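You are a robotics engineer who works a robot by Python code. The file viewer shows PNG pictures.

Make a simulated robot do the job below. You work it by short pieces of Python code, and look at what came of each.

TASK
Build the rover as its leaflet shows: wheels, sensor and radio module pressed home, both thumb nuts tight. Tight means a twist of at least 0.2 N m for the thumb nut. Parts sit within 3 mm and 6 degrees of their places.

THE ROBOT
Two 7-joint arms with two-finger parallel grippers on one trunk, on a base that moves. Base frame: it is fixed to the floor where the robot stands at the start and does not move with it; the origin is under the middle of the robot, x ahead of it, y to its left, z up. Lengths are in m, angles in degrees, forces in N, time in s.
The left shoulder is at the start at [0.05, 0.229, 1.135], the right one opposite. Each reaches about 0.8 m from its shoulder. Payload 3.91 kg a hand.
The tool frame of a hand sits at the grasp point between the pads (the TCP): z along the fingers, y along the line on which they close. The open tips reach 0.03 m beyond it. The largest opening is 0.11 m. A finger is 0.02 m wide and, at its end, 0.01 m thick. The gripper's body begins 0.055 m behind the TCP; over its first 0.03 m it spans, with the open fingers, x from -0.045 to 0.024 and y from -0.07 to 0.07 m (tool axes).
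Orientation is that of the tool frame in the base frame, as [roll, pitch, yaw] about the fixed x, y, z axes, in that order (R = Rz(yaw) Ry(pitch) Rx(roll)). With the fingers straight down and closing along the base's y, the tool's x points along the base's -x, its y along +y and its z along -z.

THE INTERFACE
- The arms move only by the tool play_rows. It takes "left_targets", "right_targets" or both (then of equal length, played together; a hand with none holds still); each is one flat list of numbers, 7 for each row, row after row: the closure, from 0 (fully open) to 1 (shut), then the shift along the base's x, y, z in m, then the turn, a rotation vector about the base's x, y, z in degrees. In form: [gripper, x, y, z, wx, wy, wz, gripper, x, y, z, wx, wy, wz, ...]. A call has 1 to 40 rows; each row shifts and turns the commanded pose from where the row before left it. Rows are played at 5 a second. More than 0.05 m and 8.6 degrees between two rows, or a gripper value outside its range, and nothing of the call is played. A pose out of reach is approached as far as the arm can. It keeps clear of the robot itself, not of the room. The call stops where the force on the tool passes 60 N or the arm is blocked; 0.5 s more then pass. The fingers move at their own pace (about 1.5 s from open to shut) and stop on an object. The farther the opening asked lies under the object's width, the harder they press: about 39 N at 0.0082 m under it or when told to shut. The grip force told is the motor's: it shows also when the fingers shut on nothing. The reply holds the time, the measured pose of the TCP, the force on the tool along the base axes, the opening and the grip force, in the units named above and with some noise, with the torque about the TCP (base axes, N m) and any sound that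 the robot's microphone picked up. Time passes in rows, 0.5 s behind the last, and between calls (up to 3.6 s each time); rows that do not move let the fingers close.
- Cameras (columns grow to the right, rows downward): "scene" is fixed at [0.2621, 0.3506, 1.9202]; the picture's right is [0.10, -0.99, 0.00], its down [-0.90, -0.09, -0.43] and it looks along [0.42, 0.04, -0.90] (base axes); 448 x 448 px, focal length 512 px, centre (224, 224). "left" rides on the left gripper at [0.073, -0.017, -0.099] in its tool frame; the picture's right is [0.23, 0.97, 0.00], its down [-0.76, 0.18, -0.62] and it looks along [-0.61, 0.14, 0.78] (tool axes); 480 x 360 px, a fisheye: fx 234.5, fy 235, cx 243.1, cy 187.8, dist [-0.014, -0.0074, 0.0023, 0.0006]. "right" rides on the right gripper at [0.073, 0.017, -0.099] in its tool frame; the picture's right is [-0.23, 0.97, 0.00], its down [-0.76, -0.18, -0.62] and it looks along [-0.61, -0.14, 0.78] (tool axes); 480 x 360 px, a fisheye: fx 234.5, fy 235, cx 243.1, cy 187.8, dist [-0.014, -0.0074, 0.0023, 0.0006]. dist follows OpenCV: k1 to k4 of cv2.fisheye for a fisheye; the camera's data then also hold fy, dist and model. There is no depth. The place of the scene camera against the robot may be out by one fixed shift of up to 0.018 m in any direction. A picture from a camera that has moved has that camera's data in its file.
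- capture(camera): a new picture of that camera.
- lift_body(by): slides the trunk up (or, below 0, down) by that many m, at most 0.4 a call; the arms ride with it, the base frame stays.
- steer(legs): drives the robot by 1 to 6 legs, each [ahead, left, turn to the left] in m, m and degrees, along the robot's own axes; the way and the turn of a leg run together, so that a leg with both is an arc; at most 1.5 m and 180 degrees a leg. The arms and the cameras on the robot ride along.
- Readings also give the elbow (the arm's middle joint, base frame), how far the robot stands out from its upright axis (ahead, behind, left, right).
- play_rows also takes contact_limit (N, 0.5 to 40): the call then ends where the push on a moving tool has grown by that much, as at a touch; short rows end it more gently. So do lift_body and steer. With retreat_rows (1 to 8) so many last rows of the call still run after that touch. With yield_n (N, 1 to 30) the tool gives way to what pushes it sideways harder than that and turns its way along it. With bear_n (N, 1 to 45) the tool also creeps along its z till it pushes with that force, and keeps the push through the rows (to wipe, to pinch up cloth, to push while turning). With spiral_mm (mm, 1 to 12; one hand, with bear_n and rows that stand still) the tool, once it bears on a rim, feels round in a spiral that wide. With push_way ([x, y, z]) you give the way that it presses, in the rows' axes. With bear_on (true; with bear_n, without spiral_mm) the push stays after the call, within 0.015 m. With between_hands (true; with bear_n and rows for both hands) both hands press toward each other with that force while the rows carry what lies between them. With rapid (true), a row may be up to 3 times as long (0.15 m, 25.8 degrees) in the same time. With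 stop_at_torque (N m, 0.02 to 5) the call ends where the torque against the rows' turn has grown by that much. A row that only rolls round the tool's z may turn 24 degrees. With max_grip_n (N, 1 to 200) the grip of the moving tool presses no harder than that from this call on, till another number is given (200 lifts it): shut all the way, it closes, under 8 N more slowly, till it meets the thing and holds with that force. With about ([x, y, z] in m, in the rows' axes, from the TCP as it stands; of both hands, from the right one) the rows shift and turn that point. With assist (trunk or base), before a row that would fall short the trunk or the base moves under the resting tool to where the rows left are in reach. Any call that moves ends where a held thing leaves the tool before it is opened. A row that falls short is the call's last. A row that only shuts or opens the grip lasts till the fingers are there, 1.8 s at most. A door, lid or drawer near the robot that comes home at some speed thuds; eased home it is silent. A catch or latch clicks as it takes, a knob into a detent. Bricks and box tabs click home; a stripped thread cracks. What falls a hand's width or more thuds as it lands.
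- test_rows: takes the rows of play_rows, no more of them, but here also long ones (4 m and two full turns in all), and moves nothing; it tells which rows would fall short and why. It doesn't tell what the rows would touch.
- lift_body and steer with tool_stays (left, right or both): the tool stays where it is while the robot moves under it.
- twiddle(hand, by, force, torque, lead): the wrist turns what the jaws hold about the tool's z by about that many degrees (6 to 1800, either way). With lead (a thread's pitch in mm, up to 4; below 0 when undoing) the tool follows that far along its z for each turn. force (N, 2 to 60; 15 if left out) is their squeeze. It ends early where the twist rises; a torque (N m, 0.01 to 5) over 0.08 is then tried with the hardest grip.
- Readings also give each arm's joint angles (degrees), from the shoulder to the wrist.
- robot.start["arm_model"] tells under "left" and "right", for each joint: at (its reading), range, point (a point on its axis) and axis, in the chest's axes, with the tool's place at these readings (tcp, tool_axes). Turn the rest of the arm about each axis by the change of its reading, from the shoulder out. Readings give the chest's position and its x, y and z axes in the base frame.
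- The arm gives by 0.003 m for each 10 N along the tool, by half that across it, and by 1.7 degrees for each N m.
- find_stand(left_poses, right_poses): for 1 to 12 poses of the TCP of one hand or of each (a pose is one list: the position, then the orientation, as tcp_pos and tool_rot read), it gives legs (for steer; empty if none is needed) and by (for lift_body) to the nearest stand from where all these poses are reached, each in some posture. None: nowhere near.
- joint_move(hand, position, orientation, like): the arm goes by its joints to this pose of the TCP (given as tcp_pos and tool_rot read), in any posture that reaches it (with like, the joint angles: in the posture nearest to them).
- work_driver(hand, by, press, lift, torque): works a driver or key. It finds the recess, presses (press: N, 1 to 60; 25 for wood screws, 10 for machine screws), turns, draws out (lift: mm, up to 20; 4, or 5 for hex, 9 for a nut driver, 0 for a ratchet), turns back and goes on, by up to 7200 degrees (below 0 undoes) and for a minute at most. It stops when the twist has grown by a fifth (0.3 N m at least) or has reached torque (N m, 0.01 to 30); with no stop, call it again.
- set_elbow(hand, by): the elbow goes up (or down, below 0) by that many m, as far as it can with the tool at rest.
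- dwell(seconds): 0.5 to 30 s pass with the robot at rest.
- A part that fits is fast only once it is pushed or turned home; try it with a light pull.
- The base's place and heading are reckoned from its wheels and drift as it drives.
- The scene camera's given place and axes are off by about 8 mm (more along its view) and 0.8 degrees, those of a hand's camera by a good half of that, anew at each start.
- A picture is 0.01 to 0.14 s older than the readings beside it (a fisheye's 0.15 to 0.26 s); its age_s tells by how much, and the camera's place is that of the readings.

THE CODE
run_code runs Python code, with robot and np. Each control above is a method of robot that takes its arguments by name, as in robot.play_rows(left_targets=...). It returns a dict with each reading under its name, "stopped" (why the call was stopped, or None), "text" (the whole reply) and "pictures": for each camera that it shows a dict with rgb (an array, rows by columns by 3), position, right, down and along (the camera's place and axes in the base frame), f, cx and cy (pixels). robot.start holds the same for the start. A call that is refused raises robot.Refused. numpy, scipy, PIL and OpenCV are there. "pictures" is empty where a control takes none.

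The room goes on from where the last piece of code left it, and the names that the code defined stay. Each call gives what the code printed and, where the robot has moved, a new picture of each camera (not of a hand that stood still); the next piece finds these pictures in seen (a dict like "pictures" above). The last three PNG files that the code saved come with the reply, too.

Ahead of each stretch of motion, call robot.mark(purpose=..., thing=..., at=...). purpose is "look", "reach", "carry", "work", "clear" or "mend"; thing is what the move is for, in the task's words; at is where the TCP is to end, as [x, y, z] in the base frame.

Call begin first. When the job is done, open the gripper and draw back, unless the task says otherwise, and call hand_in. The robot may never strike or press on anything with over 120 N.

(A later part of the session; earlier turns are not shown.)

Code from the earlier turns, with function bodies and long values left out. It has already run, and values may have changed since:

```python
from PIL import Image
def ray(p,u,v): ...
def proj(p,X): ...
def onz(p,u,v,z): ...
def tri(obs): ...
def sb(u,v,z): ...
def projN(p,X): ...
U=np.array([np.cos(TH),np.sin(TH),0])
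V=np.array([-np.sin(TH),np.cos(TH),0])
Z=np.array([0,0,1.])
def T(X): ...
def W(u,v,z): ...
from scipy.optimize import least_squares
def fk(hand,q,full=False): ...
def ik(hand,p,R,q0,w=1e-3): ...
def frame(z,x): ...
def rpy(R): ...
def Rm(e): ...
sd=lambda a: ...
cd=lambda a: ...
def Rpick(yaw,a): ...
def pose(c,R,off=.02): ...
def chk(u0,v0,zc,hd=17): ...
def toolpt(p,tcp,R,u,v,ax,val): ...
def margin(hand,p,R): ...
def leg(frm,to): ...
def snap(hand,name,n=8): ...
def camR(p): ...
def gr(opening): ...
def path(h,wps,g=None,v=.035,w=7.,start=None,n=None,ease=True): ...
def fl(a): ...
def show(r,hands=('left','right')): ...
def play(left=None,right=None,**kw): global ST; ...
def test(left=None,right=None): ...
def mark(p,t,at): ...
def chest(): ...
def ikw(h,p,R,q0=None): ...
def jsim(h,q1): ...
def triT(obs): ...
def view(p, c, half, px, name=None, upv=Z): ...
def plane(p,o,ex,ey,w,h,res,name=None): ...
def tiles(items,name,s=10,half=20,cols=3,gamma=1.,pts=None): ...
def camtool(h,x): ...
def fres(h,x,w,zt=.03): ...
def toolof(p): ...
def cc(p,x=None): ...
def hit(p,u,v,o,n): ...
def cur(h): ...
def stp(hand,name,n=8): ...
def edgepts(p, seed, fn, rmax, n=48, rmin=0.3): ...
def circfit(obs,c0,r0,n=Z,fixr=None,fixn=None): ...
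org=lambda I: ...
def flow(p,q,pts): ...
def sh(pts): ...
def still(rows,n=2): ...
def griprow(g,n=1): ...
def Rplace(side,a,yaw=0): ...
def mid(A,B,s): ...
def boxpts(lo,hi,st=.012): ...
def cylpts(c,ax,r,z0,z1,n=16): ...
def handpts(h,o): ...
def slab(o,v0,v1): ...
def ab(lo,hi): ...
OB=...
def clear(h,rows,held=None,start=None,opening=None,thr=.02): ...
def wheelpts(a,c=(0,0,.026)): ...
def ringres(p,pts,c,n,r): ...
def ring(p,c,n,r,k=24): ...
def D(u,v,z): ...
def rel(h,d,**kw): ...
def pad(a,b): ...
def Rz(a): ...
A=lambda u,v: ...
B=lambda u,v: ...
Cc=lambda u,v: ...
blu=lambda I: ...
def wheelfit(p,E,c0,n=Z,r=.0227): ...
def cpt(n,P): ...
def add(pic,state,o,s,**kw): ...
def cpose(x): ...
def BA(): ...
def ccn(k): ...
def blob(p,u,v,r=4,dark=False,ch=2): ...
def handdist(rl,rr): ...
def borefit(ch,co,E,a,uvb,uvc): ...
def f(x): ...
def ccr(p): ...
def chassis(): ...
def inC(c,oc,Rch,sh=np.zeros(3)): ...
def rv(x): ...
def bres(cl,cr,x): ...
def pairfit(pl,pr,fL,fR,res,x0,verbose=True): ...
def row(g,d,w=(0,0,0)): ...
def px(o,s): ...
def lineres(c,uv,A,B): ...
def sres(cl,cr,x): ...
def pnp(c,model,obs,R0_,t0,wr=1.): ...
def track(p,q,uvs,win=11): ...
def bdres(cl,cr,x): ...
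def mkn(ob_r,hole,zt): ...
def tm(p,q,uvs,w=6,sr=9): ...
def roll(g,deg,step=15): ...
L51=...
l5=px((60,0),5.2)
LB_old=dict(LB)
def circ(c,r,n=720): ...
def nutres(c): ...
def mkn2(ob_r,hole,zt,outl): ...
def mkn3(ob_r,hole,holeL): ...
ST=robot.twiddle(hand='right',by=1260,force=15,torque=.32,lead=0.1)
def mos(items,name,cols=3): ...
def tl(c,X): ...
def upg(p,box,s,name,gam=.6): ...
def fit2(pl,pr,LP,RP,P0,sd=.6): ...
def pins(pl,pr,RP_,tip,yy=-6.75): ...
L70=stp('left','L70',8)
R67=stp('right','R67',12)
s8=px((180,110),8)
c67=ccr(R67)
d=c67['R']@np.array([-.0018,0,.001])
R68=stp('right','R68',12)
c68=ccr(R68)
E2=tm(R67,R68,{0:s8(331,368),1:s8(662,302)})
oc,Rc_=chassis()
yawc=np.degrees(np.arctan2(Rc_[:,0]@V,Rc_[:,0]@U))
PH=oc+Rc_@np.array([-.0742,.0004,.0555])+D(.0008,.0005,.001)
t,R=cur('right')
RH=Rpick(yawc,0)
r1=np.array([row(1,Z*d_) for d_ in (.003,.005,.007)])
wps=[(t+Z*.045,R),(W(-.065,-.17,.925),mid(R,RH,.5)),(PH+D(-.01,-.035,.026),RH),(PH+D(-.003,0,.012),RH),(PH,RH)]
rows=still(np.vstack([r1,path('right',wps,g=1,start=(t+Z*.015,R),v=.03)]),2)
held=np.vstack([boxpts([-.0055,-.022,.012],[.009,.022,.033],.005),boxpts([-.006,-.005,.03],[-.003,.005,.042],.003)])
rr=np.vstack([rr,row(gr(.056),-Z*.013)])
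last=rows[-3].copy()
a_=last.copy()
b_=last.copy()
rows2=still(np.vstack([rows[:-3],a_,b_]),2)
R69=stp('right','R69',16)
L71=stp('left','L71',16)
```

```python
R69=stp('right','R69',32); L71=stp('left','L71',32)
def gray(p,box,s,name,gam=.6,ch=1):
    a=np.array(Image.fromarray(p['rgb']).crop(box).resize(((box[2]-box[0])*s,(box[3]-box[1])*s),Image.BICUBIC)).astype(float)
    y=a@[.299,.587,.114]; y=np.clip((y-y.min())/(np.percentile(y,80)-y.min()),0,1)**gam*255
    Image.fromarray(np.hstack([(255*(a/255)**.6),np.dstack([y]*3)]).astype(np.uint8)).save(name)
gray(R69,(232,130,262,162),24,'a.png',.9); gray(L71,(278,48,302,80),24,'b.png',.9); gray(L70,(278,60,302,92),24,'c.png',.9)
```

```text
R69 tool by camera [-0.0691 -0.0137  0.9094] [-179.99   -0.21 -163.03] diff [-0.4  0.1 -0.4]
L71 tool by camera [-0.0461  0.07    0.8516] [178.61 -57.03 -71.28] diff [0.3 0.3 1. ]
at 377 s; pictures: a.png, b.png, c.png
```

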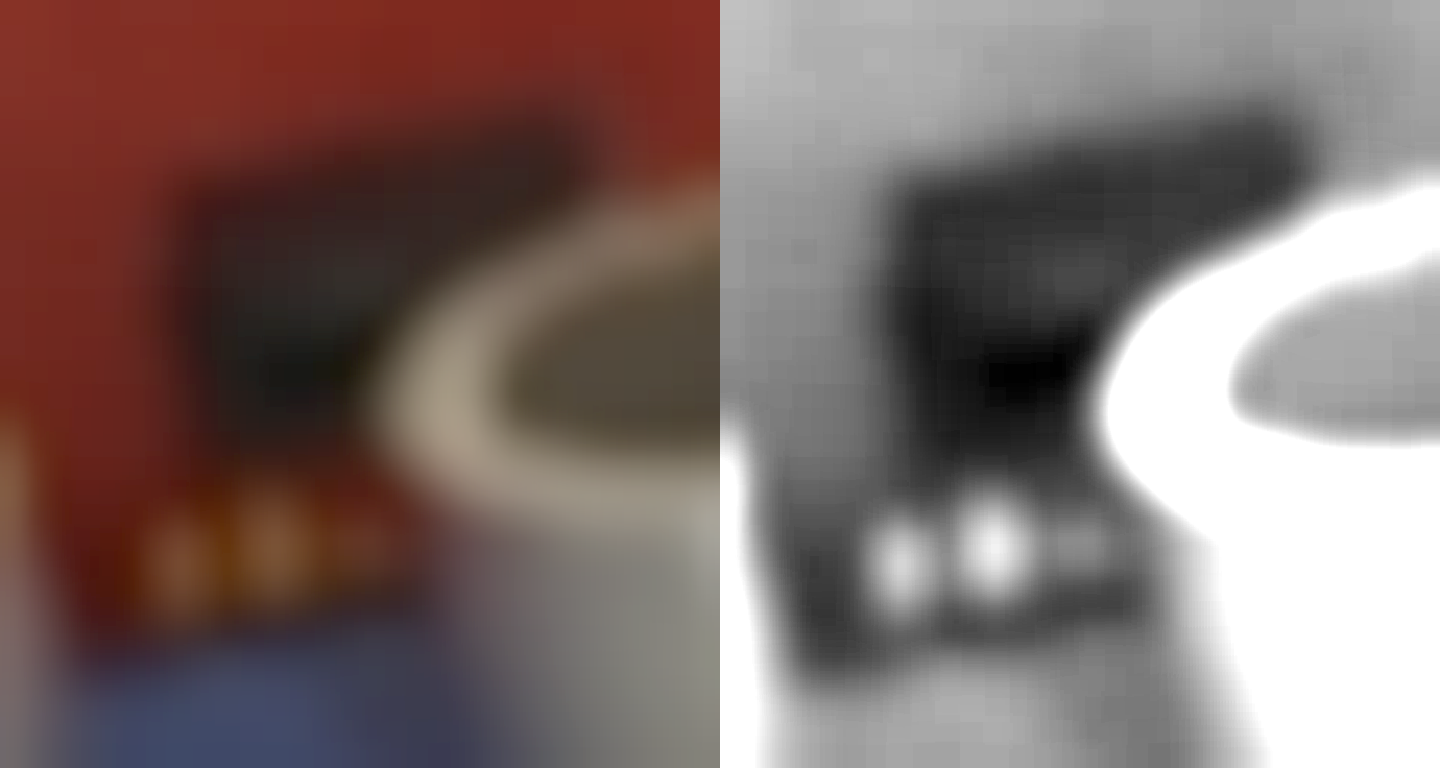

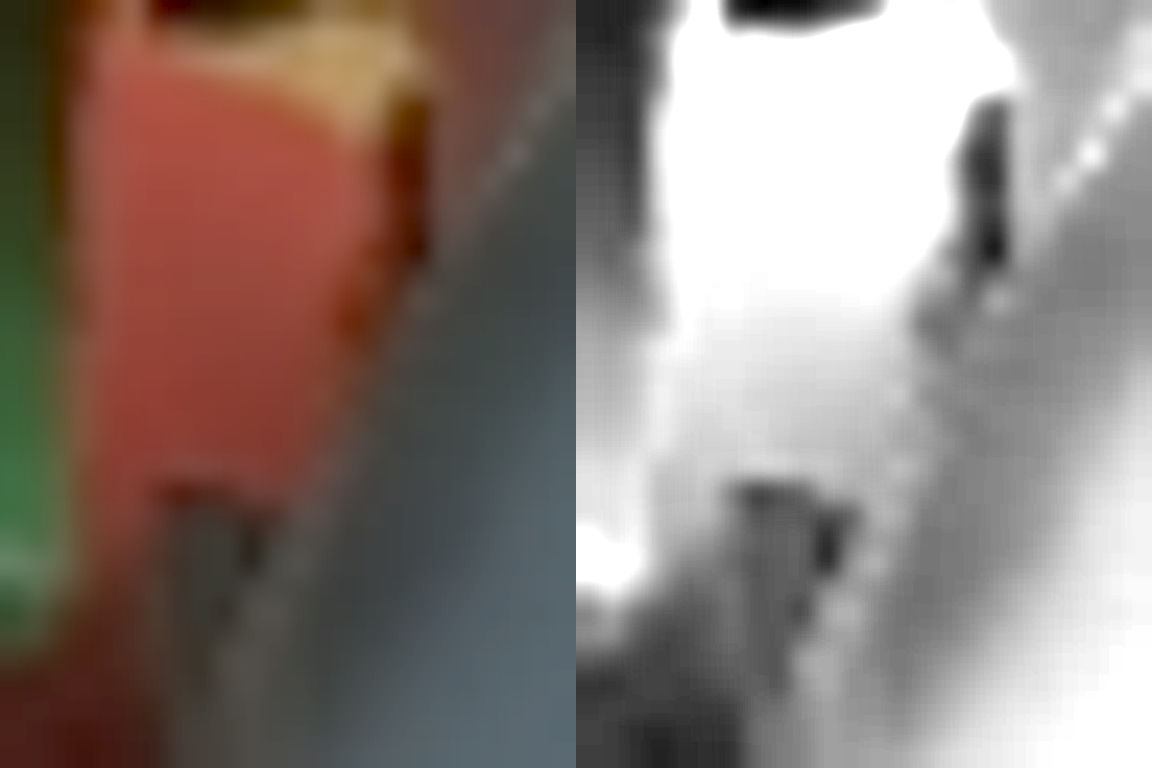

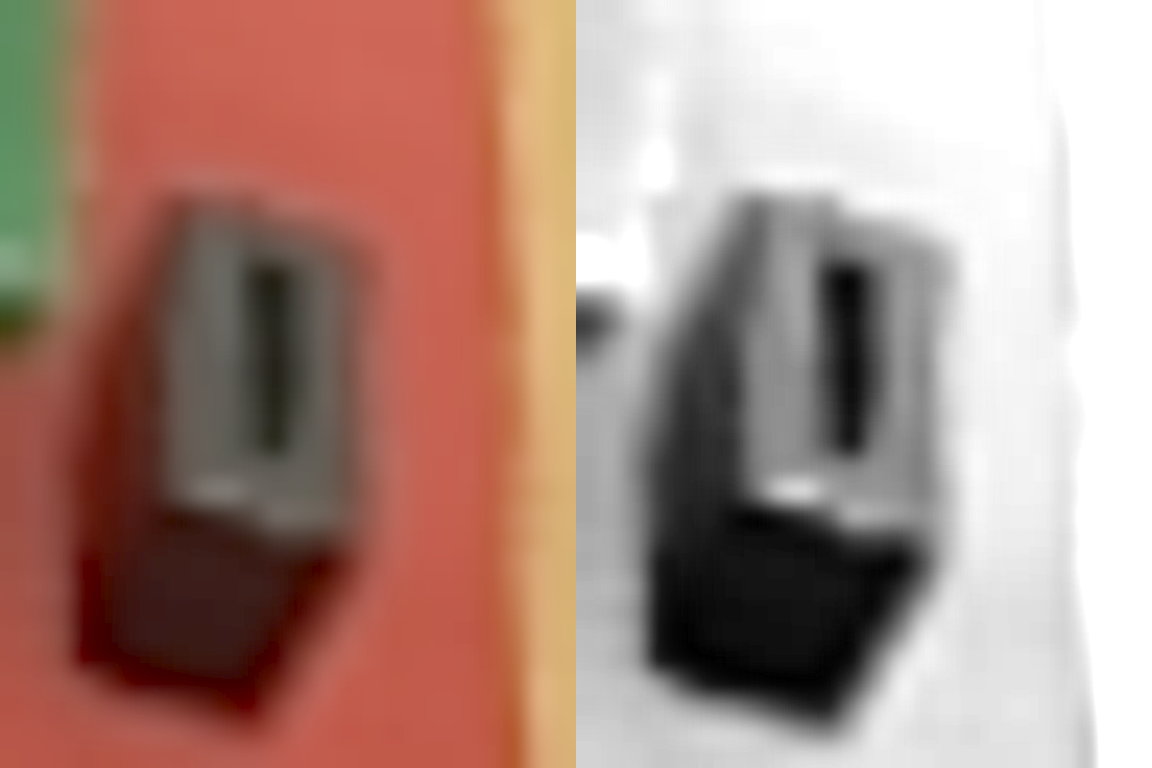

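```python
a24=px((232,130),24); b24=px((278,48),24); c24=px((278,60),24); a6=px((150,90),6); l_5=px((200,0),5)
LP={'sN':l5(1081,116),'NR':LB_old['NR']*0+l5(1160,119),'slR':c24(270,258),'slL':c24(274,460),'cFR':c24(180,190),'cNR':c24(368,232),'cFL':c24(168,498),'cNL':c24(360,546),'bNL':c24(262,735)}
P0={'sN':[-43.9,1,45],'NR':[-56.4,-28.3,32.6],'slR':[-68.9,-4.5,8.5],'slL':[-68.9,4.5,8.5],'cFR':[-65.9,-7,8.5],'cNR':[-71.9,-7,8.5],'cFL':[-65.9,7,8.5],'cNL':[-71.9,7,8.5],'bNL':[-71.9,7,0.3]}
RP={'sN':a6(649,700),'NR':a6(381,574),'slR':a24(250,388),'cFR':a24(197,482),'bNL':a24(583,85)}
X,cl,cr,Rch=fit2(L71,R69,LP,RP,P0)
for k in X: print(k,X[k].round(2),(proj(cl,X[k]/1000)-LP[k]).round(1),(proj(cr,X[k]/1000)-RP[k]).round(1) if k in RP else '')
print('tcp',cr['t']*1000,'\n',cr['R'])
Pp,e_=tri([(cl,*b24(350,315)),(cr,*a24(184,510))]); print('pin1',Pp*1000,e_,tl(cr,Pp))
Pt,e_=tri([(cl,*l_5(533,86)),(cr,*a6(366,561))]); print('top R',Pt*1000,e_,tl(cr,Pt))
for uv in [(184,510),(275,490)]: print(tl(cr,onz(cr,*a24(*uv),Pp[2])),onz(cr,*a24(*uv),Pp[2])*1000)
# PCB back face in left camera on the plane of its right edge
for uv in [(533,86),(478,193)]:
    P=hit(cl,*l_5(*uv),cr['t']+cr['R'][:,1]*-.0224,cr['R'][:,1]); print(tl(cr,P),(P*1000).round(1))
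upg(L71,(280,5,330,70),16,'b.png',.6)
```

```text
corr [-0.27  0.1   0.36  0.02  0.01 -0.02] max res 0.68
sN [-43.89   0.75  45.16] [-0.2 -0.4] [ 0.2 -0.5]
NR [-56.7  -27.3   32.54] [0.  0.5] [-0.4  0.5]
slR [-69.2   -4.41   8.5 ] [-0.1 -0.1] [ 0.  -0.1]
slL [-69.39   4.68   8.46] [-0.1 -0.1] 
cFR [-66.39  -6.7    8.35] [-0.2 -0.3] [ 0.  -0.1]
cNR [-72.27  -6.93   8.55] [-0.1 -0. ] 
cFL [-66.37   7.33   8.27] [-0.1 -0.2] 
cNL [-72.08   7.16   8.38] [-0.  -0.1] 
bNL [-72.38   6.73  -0.32] [ 0.1 -0.1] [0.2 0.2]
tcp [-73.2363  -1.5546  56.4709] 
 [[-1.     -0.0011  0.0037]
 [-0.0012  0.9999 -0.0117]
 [-0.0037 -0.0117 -0.9999]]
pin1 [-69.2871  -6.3656  15.975 ] [array([0.3, 0.5]), array([-0.2,  0.5])] [-3.8 -4.3 40.6]
top R [-68.7488 -23.1064  45.6768] [array([-0.1, -0.2]), array([ 0.1, -0.3])] [ -4.4 -21.4  11.1]
[-3.4 -4.1 40.6] [-69.6513  -6.135   15.975 ]
[-3.4 -1.4 40.5] [-69.7188  -3.461   15.975 ]
[ -4.1 -22.4  11.6] [-69.1 -24.1  45.1]
[ -4.5 -22.4  32.1] [-68.5 -24.3  24.7]
at 377 s; pictures: b.png
```

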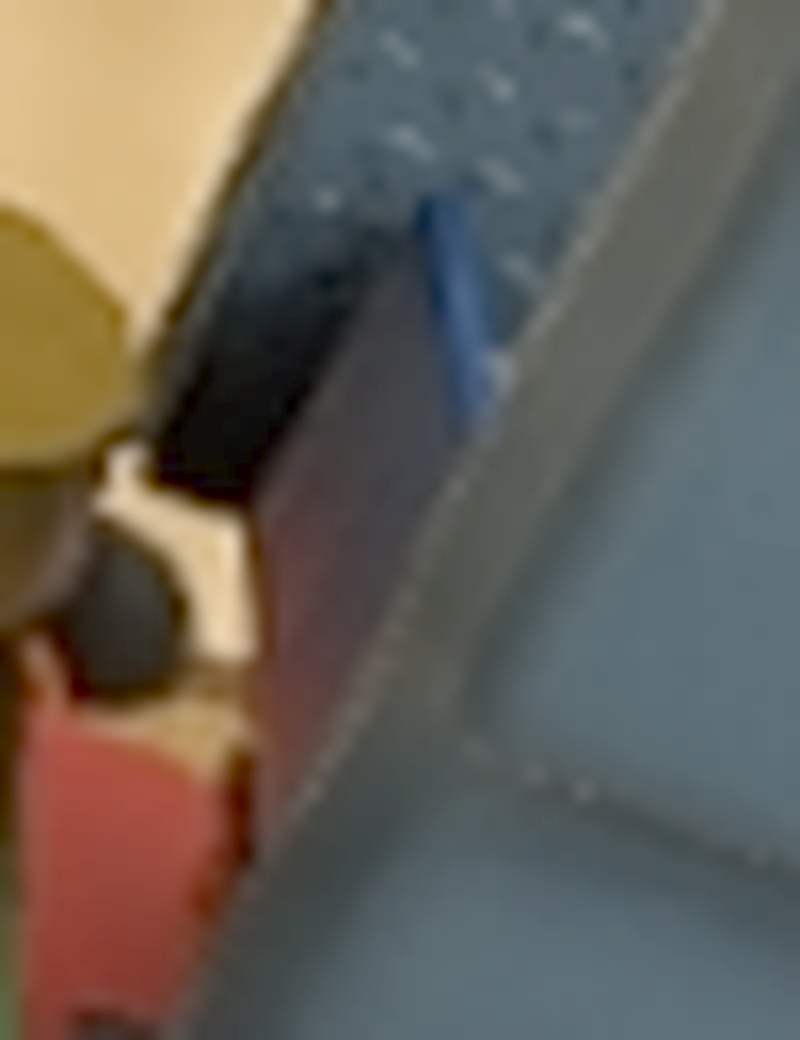

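```python
t,R=cur('right'); ab=R@np.array([-.0038,-.0004,.0406])
d=Rch@np.array([0,.0025,-.005]); w_=Rch@np.array([.5,.9,0])
play(right=still(np.array([row(1,d/2,w_/2)]*2),2),about=fl(ab))
R70=stp('right','R70',24); L72=stp('left','L72',24)
gray(R70,(232,130,262,162),24,'a.png',.9); gray(L72,(278,48,302,80),24,'b.png',.9); upg(R70,(150,90,340,230),6,'c.png',.7)
def track(pr,pl):
    q=tm(R69,pr,{'sN':RP['sN']},w=8); q.update(tm(R69,pr,{'br':a6(587,105),'bl':a6(455,90),'bm':a6(708,35),'cL':a6(900,165),'cR':a6(285,285)},w=5)); 
    ql=tm(L71,pl,{'f1':l_5(595,455),'f2':l_5(715,320),'top':l_5(537,92)},w=5,sr=14)
    return q,ql
XF={'sN':X['sN']/1000}
for k,uv,z in [('br',a6(587,105),-.046),('bl',a6(455,90),-.047),('bm',a6(708,35),-.047),('cL',a6(900,165),.002),('cR',a6(285,285),.002)]: XF[k]=onz(cr,*uv,z)
XF['sN']=onz(cr,*RP['sN'],.0452)
cr0,cl0=cr,cl
XT={'f1':tl(cr,hit(cl,*l_5(595,455),cr['t']+cr['R'][:,1]*.029,cr['R'][:,1]))/1000,'f2':tl(cr,hit(cl,*l_5(715,320),cr['t']+cr['R'][:,1]*.033,cr['R'][:,1]))/1000,'top':tl(cr,hit(cl,*l_5(537,92),cr['t']+cr['R'][:,1]*-.021,cr['R'][:,1]))/1000}; print(XT)
def relfit(pr,pl):
    q,ql=track(pr,pl); Rrel=Rch.T@ccr(pr)['R']@ccr(R69)['R'].T@Rch
    def cam(x):
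        Rr=rv(x[3:])@Rrel; tt=cr0['t']+x[:3]/1000
        return dict(cr0,position=tt+Rr@(cr0['position']-cr0['t']),right=Rr@cr0['right'],down=Rr@cr0['down'],along=Rr@cr0['along'],t=tt,R=Rr@cr0['R'])
    def f(x):
        c=cam(x); return np.r_[np.ravel([(proj(c,XF[k])-q[k])/.3 for k in q]),np.ravel([(proj(cl0,c['t']+c['R']@XT[k])-ql[k])/.3 for k in ql]),x[3:]/.15]
    s=least_squares(f,np.zeros(6),loss='soft_l1'); c=cam(s.x); print(s.x.round(2),s.fun.round(1))
    e=(c['t']+c['R']@np.array([-.0038,-.0004,.0406]))*1000-np.array([-69.28,.15,8.5]); print('pins - slot',e.round(2),'axis',c['R'][:,2]); return e,c
e,c_=relfit(R70,L72)
```

```text
t 377.9 stopped: None
  > right joints allow a turn about the tool's z of: [250.0, -90.0]
  right uvz [-0.0676 -0.0119  0.9037] rot [179.3, -0.9, -163.1] F [ 0.3  0.2 -0.1] Q [-0.03  0.03  0.02] open 0.043 grip 38.3 
    q [87.4, -10.5, -95.9, 90.7, -91.9, 83.8, -78.1] elb [-0.02 -0.31  1.12]
R70 tool by camera [-0.0676 -0.0116  0.9046] [ 179.38   -0.87 -163.09] diff [-0.   0.4 -0.9]
L72 tool by camera [-0.0461  0.07    0.8516] [178.61 -57.03 -71.28] diff [0.3 0.3 1. ]
{'f1': array([0.0086, 0.029 , 0.0303]), 'f2': array([0.0088, 0.033 , 0.0032]), 'top': array([-0.0036, -0.021 ,  0.0117])}
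[ 0.55  2.16 -5.13  0.03  0.22  0.06] [ 0.6 -0.3 -0.4 -1.3  4.1 -0.2  0.6 -2.6 -0.8  0.3 -0.8  1.6  0.7  0.6 -0.2 -0.1  0.1  0.2  0.2  1.4  0.4]
pins - slot [-0.08  0.04  2.2 ] axis [-0.0117 -0.0003 -0.9999]
at 378 s; pictures: scene, right, a.png, b.png, c.png
```

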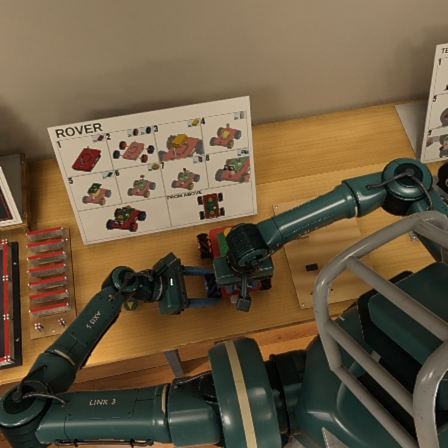

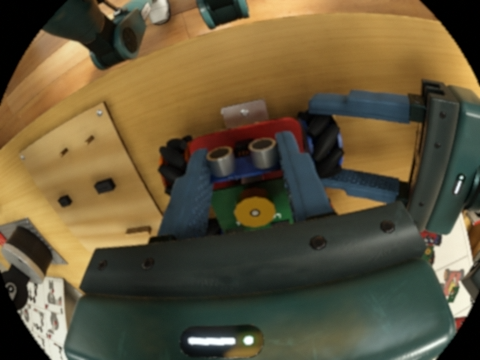

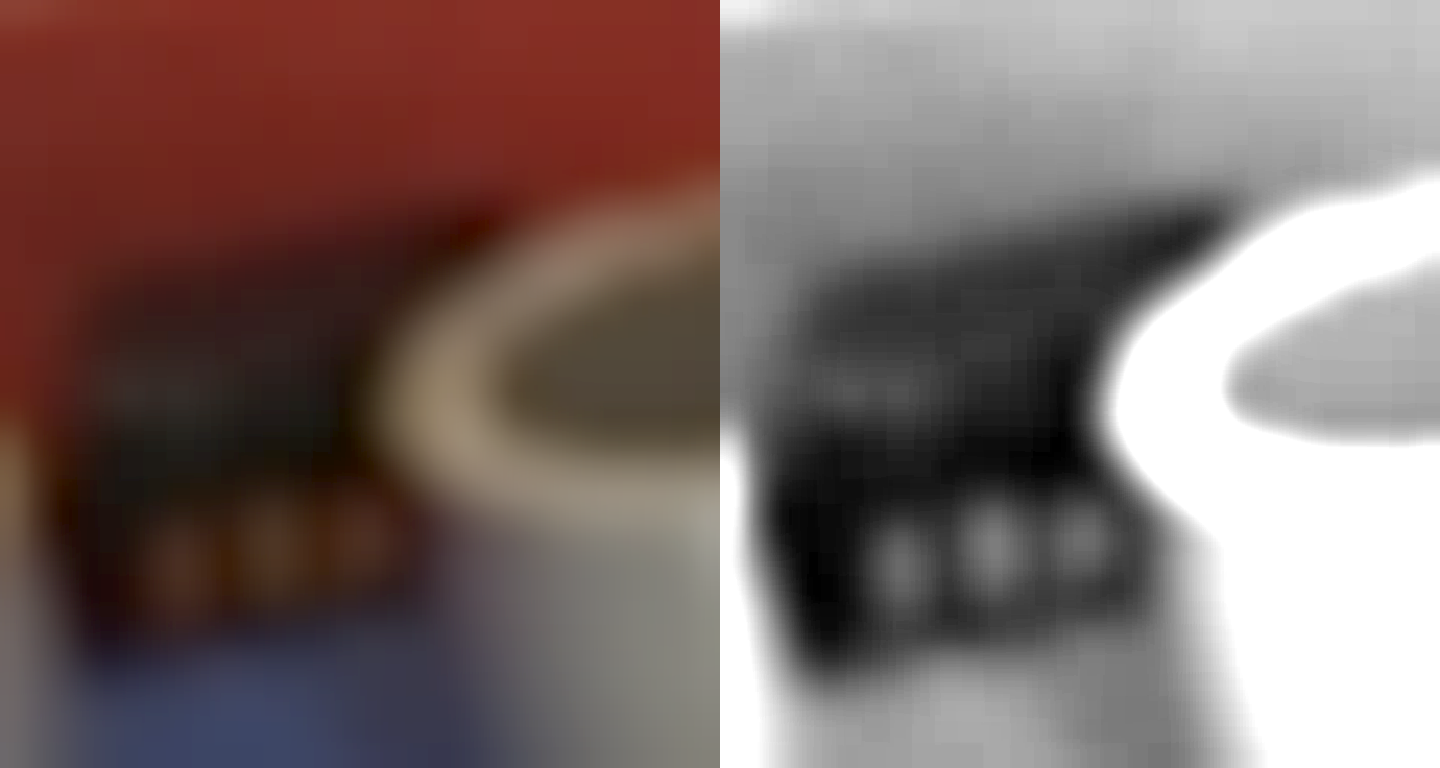

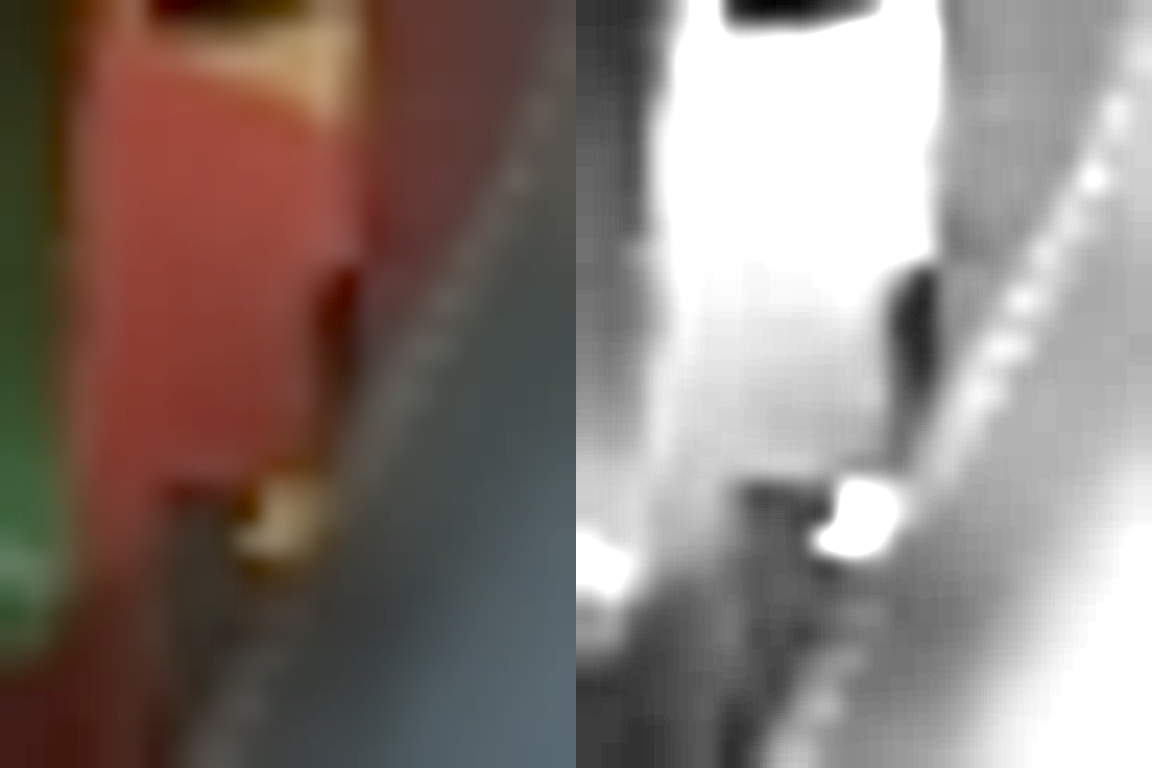

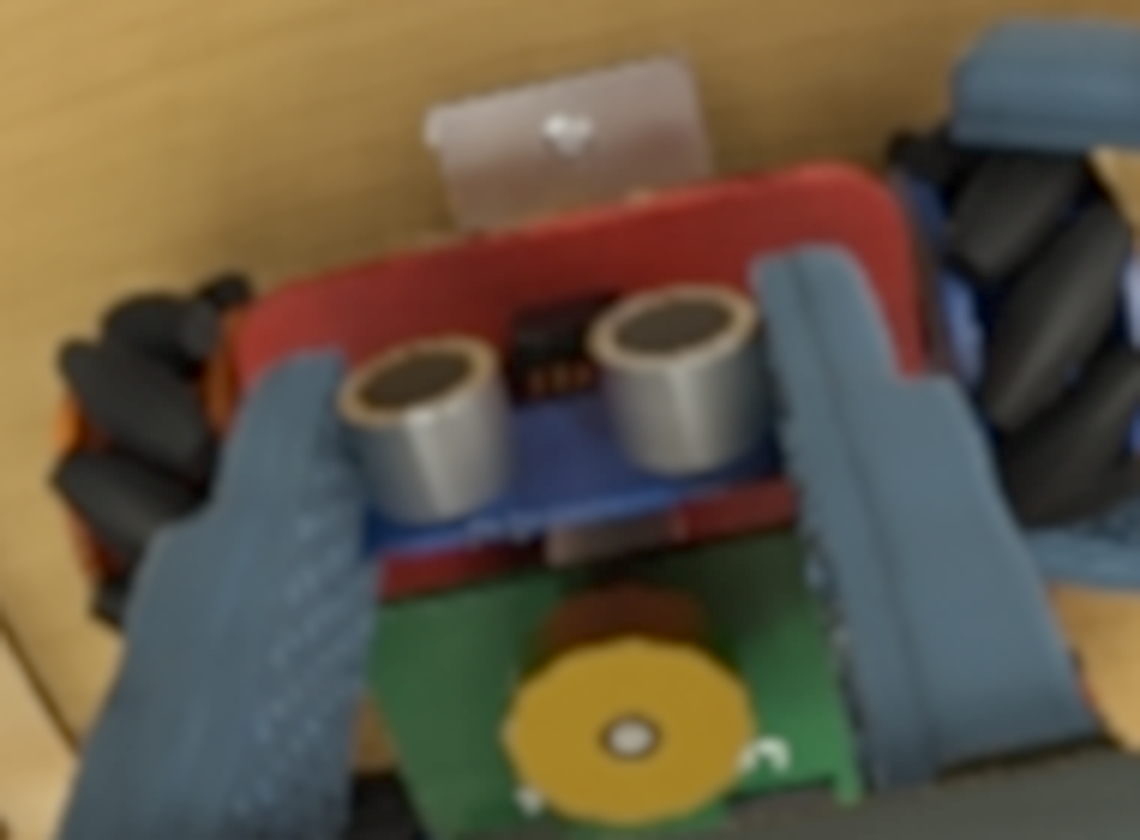

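```python
t,R=cur('right'); mark('work','sensor',t-Z*.008)
play(right=griprow(1,9),bear_n=5); show(ST,['left'])
R71=stp('right','R71',16); L73=stp('left','L73',16)
gray(R71,(232,130,262,162),24,'a.png',.9); gray(L73,(278,48,302,80),24,'b.png',.9); upg(L73,(200,0,400,150),5,'c.png',.8)
e,c_=relfit(R71,L73)
```

```text
t 379.9 stopped: None
  > right joints allow a turn about the tool's z of: [250.0, -90.0]
  > heard: snap
  right uvz [-0.0689 -0.0123  0.8963] rot [179.4, -1.0, -163.1] F [-1.4 -0.3  6.1] Q [-0.06  0.1   0.01] open 0.043 grip 38.2 
    q [86.6, -10.7, -96.7, 90.3, -92.5, 83.2, -78.2] elb [-0.02 -0.31  1.12]
t 379.9 stopped: None
  > right joints allow a turn about the tool's z of: [250.0, -90.0]
  > heard: snap
  left uvz [-0.0459  0.0709  0.8518] rot [178.4, -57.0, -71.0] F [1.2 0.8 0.1] Q [0.   0.28 0.12] open 0.0583 grip 38.4 
    q [39.5, 79.7, -70.5, 112.6, -44.1, 48.2, -93.4] elb [-0.28  0.37  1.09]
R71 tool by camera [-0.067  -0.0111  0.896 ] [ 179.4    -1.1  -162.99] diff [-1.9  1.2  0.2]
L73 tool by camera [-0.0462  0.07    0.8517] [178.63 -57.02 -71.28] diff [0.4 0.3 0.9]
weak sN 0.14651194214820862
weak cR 0.8782960176467896
weak f1 0.8692368268966675
weak f2 0.6655162572860718
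weak top 0.7297173738479614
[ 5.62 -3.84  0.7   3.17  6.02  0.04] [  0.6   1.4  -0.2  -2.4   9.5   1.   -0.7   0.3  -3.1 -27.3  23.  -24.3 -48.5   3.8  14.8   0.8   0.1 -55.9  21.1  40.2   0.3]
pins - slot [ 0.69 -3.73  7.95] axis [-0.1168  0.054  -0.9917]
at 380 s; pictures: scene, right, a.png, b.png, c.png
```

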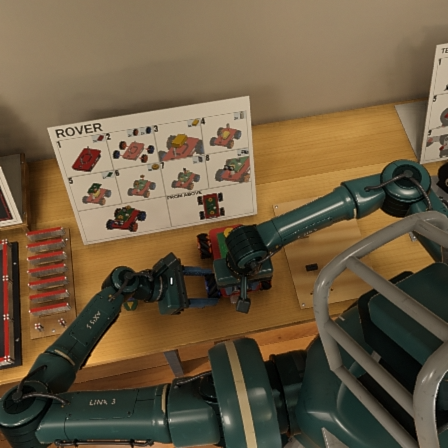

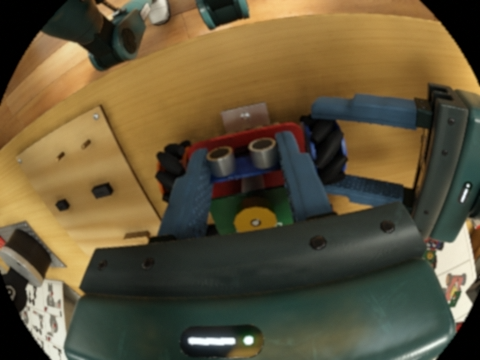

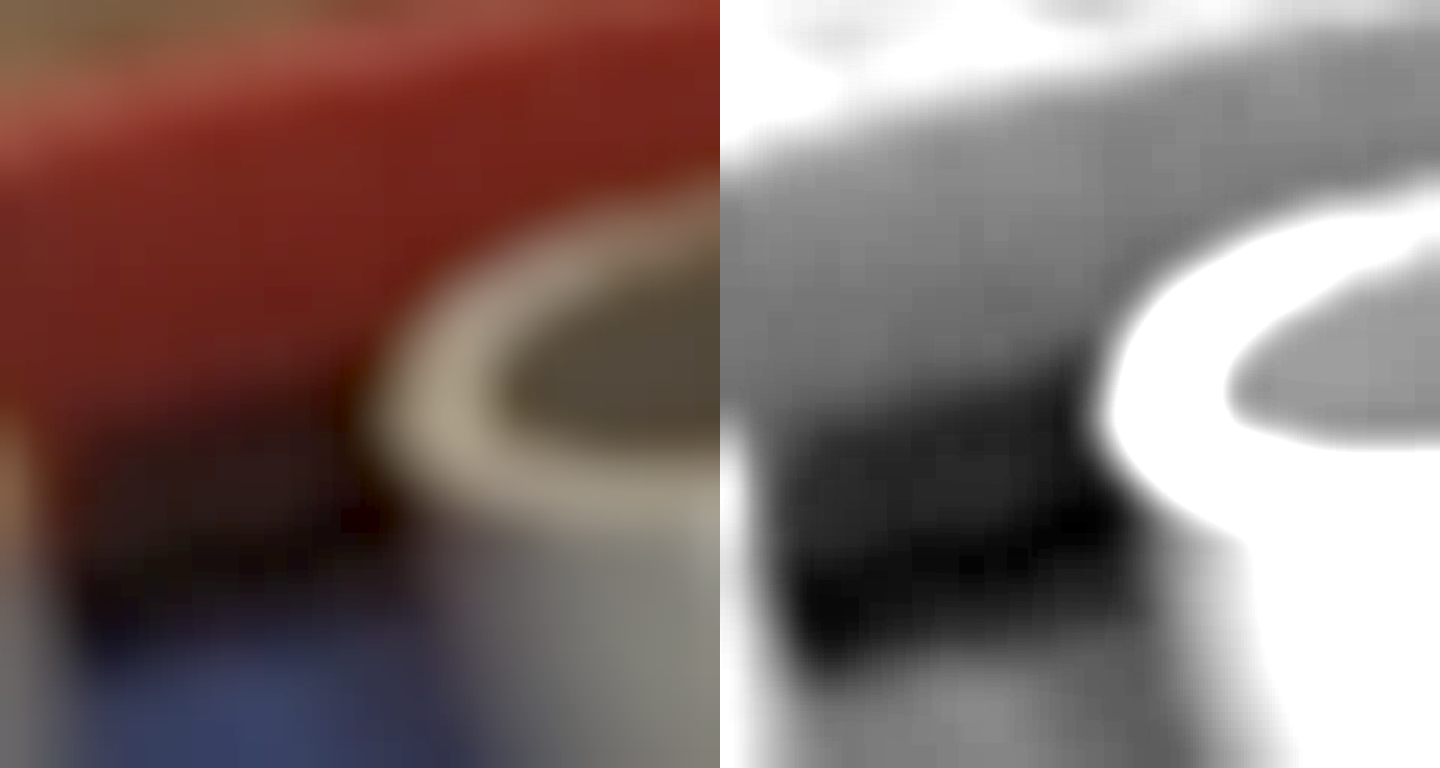

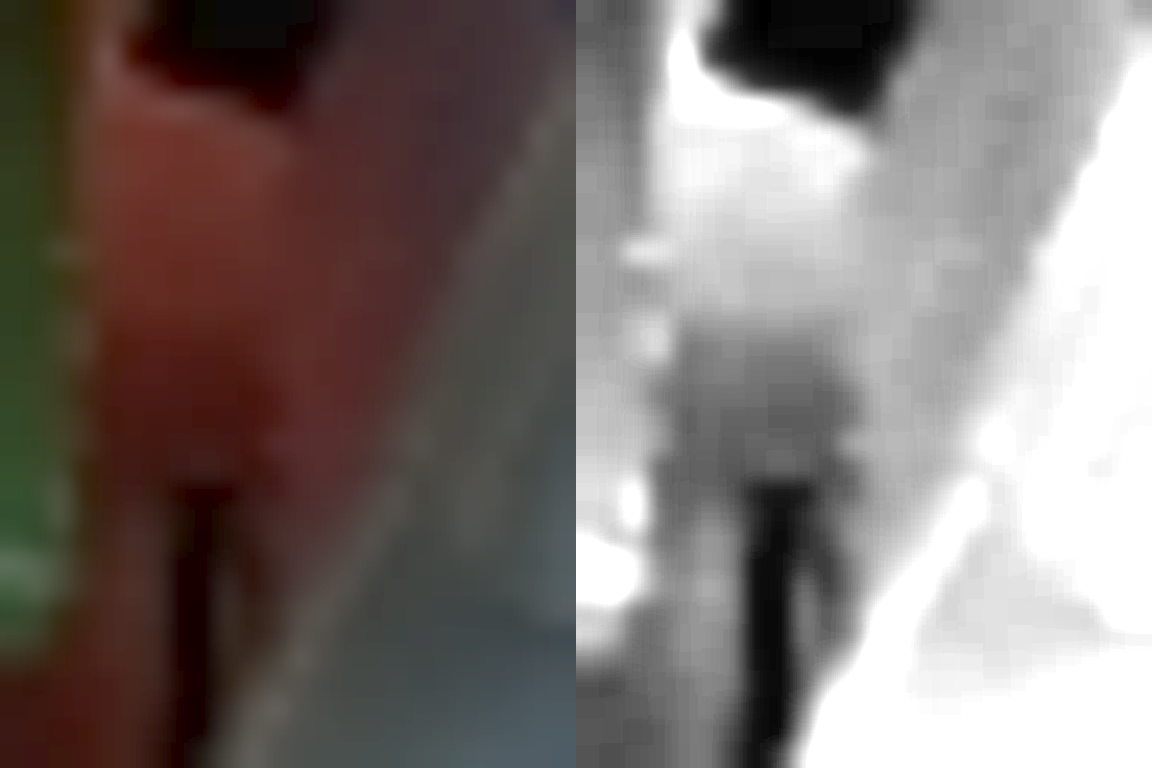

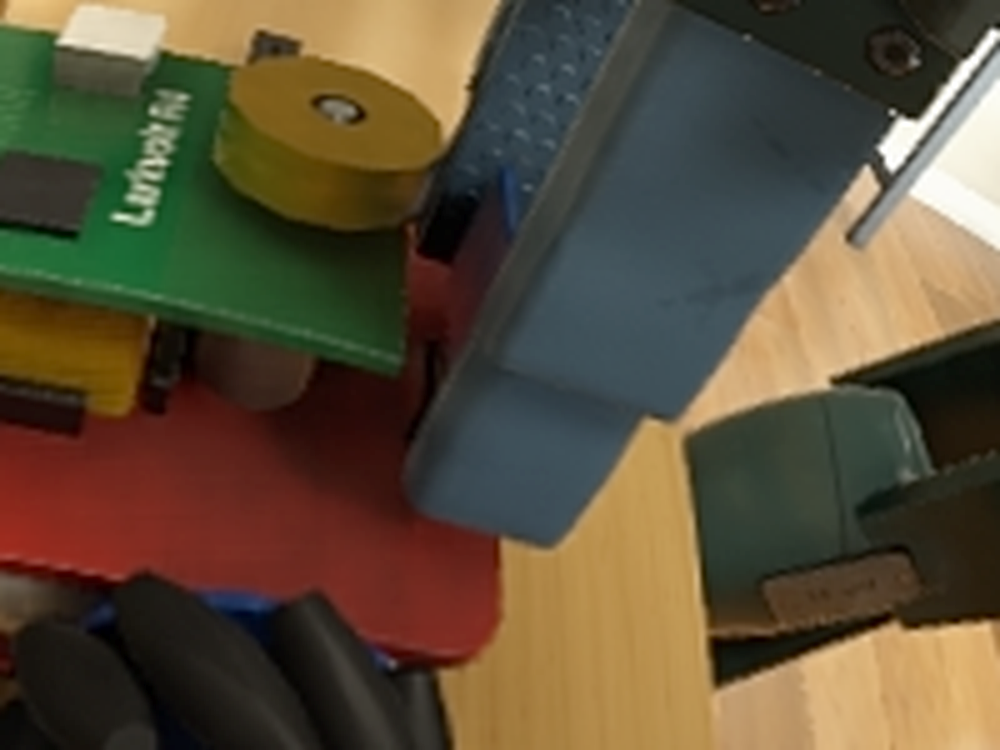

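```python
play(right=still(np.array([row(1,Z*.0015-U*.0001)]*2),3)); print(ST.get('right_mean force'))
if ST['right_mean force'][2]>-1.0:
    play(right=still(np.array([row(1,Z*float(np.clip((ST['right_mean force'][2]+1.8)/2500,.0004,.002)))]),3)); print(ST.get('right_mean force'))
show(ST,['left'])
R72=stp('right','R72',16); L74=stp('left','L74',16)
gray(R72,(232,130,262,162),24,'a.png',.9); upg(L74,(200,0,400,150),5,'c.png',.8)
print(tm(L73,L74,{'f1':l_5(552,540),'top':l_5(506,175)}),l_5(552,540),l_5(506,175))
```

```text
t 381.0 stopped: None
  > right joints allow a turn about the tool's z of: [250.0, -90.0]
  right uvz [-0.0689 -0.0123  0.8963] rot [179.4, -1.0, -163.1] F [-0.3  0.6  0.2] Q [-0.06  0.08  0.03] open 0.043 grip 38.5 
    q [86.6, -10.7, -96.7, 90.3, -92.5, 83.2, -78.2] elb [-0.02 -0.31  1.12]
[-0.52, 0.39, 0.05]
t 381.9 stopped: None
  > right joints allow a turn about the tool's z of: [250.0, -90.0]
  right uvz [-0.0689 -0.0123  0.8963] rot [179.4, -1.0, -163.1] F [-0.6  0.7 -2.4] Q [-0.01  0.08 -0.03] open 0.043 grip 38.1 
    q [86.6, -10.7, -96.7, 90.4, -92.5, 83.2, -78.2] elb [-0.02 -0.31  1.12]
[-0.52, 0.25, -2.67]
t 381.9 stopped: None
  > right joints allow a turn about the tool's z of: [250.0, -90.0]
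  left uvz [-0.0459  0.0709  0.8518] rot [178.4, -57.0, -71.0] F [-0.1  0.   0.1] Q [-0.01  0.27  0.12] open 0.0583 grip 38.6 
    q [39.5, 79.7, -70.5, 112.6, -44.1, 48.2, -93.4] elb [-0.28  0.37  1.09]
R72 tool by camera [-0.067  -0.0111  0.8961] [ 179.42   -1.11 -162.99] diff [-1.9  1.2  0.2]
L74 tool by camera [-0.0462  0.0699  0.8516] [178.6  -57.05 -71.28] diff [0.3 0.4 1. ]
{'f1': array([310.4, 108. ]), 'top': array([301.2,  35. ])} [310.4 108. ] [301.2  35. ]
at 382 s; pictures: scene, a.png, c.png
```

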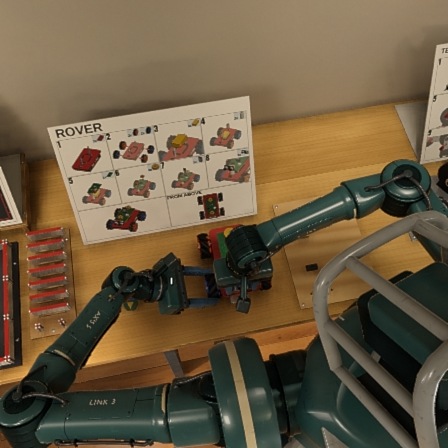

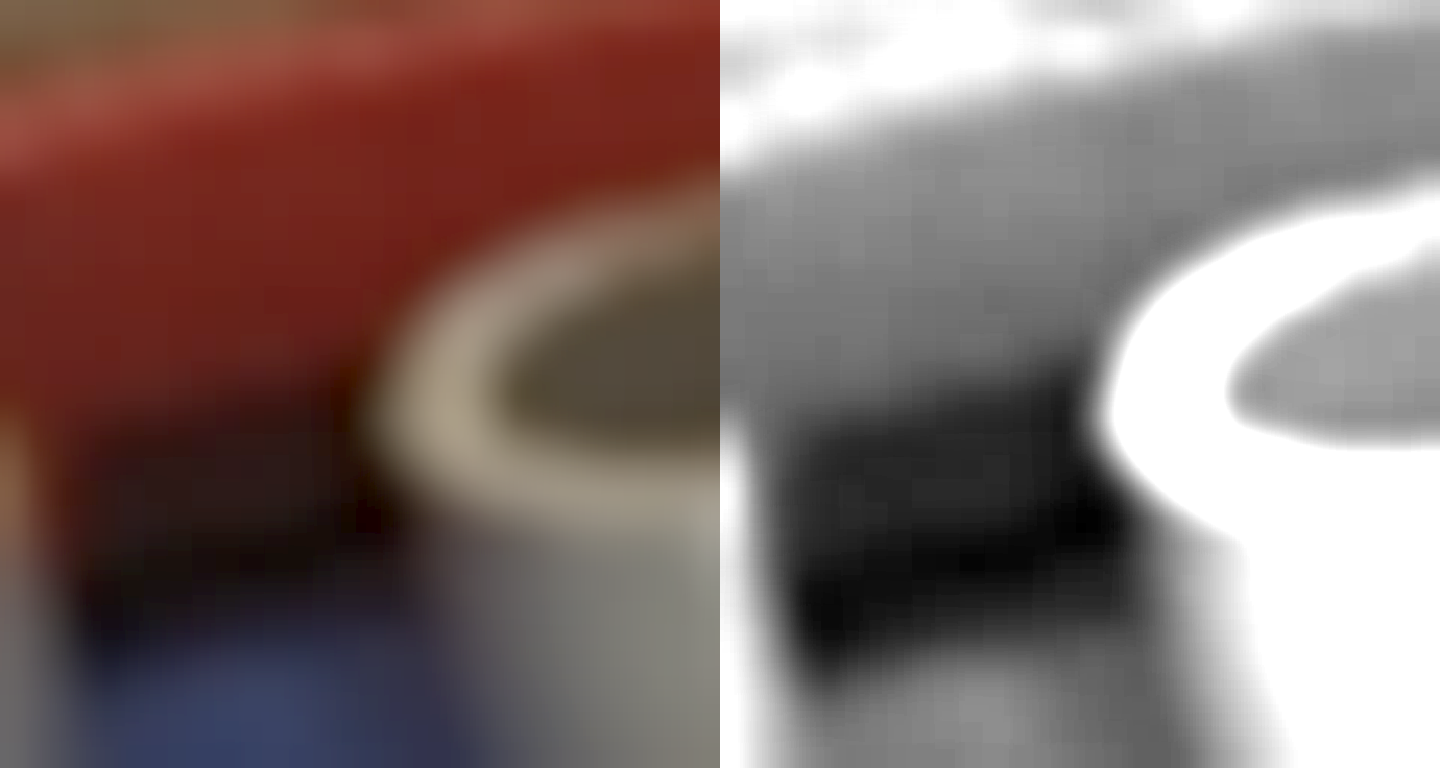

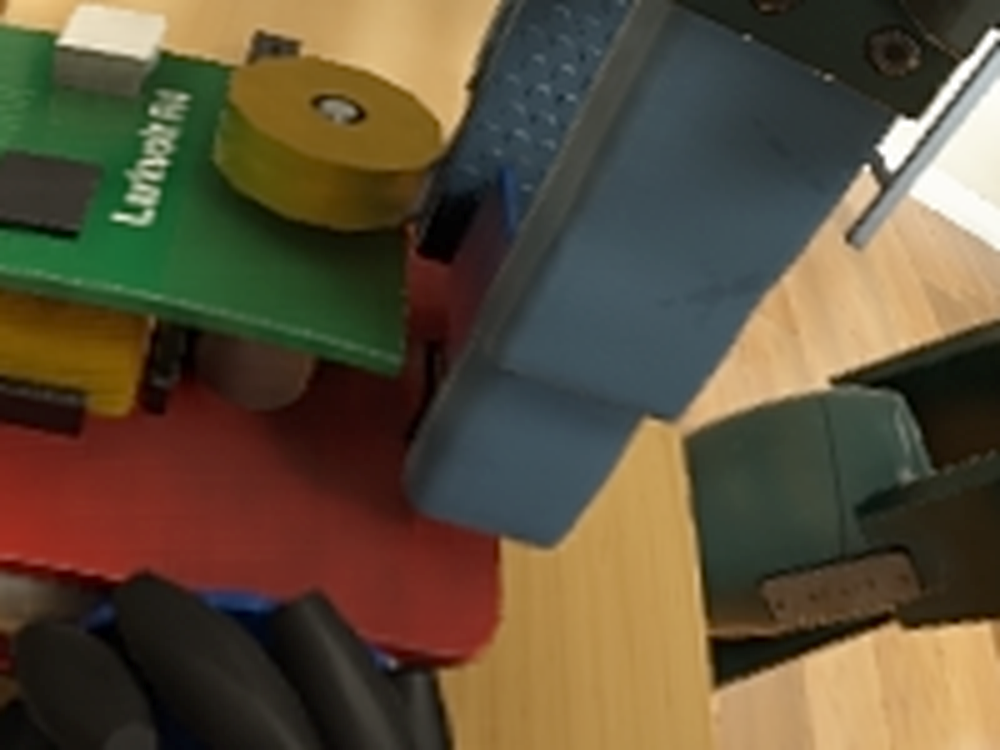

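```python
t,R=cur('right'); g=gr(.056)
PE=W(-.04,-.15,1.03)
r1=np.vstack([griprow(g,1),row(g,D(-.001,0,.007)),row(g,D(-.002,0,.013))]); t1=t+D(-.003,0,.02)
rows=still(np.vstack([r1,path('right',[(t+D(-.007,0,.06),R),(PE,R)],g=g,start=(t1,R))]),2)
OB['sens2']=(np.zeros(3),np.eye(3),np.array([-.077,-.034,.8]),np.array([-.063,.011,.886]))
clear('right',rows); test(right=rows)
mark('clear','sensor',PE)
play(right=rows)
R73=stp('right','R73',12); L75=stp('left','L75',16)
upg(L75,(50,0,350,200),4.4,'c.png',.8); upg(R73,(240,40,440,210),6,'b.png',.8)
print([(k,globals()[k]['st']['time']) for k in ('L47','L48','L49','L50','L51')])
im=Image.new('RGB',(910,980))
for i,p in enumerate((L51,L75)): im.paste(Image.fromarray(p['rgb']).crop((95,0,160,35)).resize((910,490),Image.LANCZOS),(0,490*i))
im.save('a.png')
```

```text
13 rows {('chassis', 'finger'): (0.0106, 0), ('wNR', 'finger'): (0.0103, 1), ('brd', 'finger'): (0.0053, 0), ('nutN', 'finger'): (0.0145, 0), ('wNR2', 'finger'): (0.0073, 1), ('wNL2', 'finger'): (0.0057, 0), ('sens2', 'finger'): (0.0047, 0)}
every row is in reach
t 384.9 stopped: None
  > right joints allow a turn about the tool's z of: [320.0, -90.0]
  right uvz [-0.0415 -0.1525  1.0312] rot [179.5, -1.1, -163.0] F [-0.6 -0.6 -0.3] Q [-0.01  0.01 -0.03] open 0.0557 grip 0.1 
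    q [96.8, 15.8, -81.1, 111.0, -78.9, 96.8, -83.1] elb [-0.02 -0.45  1.18]
R73 tool by camera [-0.0402 -0.1521  1.0313] [ 179.38   -1.01 -162.98] diff [-1.3  0.4 -0.2]
L75 tool by camera [-0.0463  0.0699  0.8516] [178.6  -57.05 -71.29] diff [0.4 0.4 1. ]
[('L47', 188.6), ('L48', 226.7), ('L49', 252.8), ('L50', 257.3), ('L51', 262.4)]
at 385 s; pictures: scene, right, c.png, b.png, a.png
```

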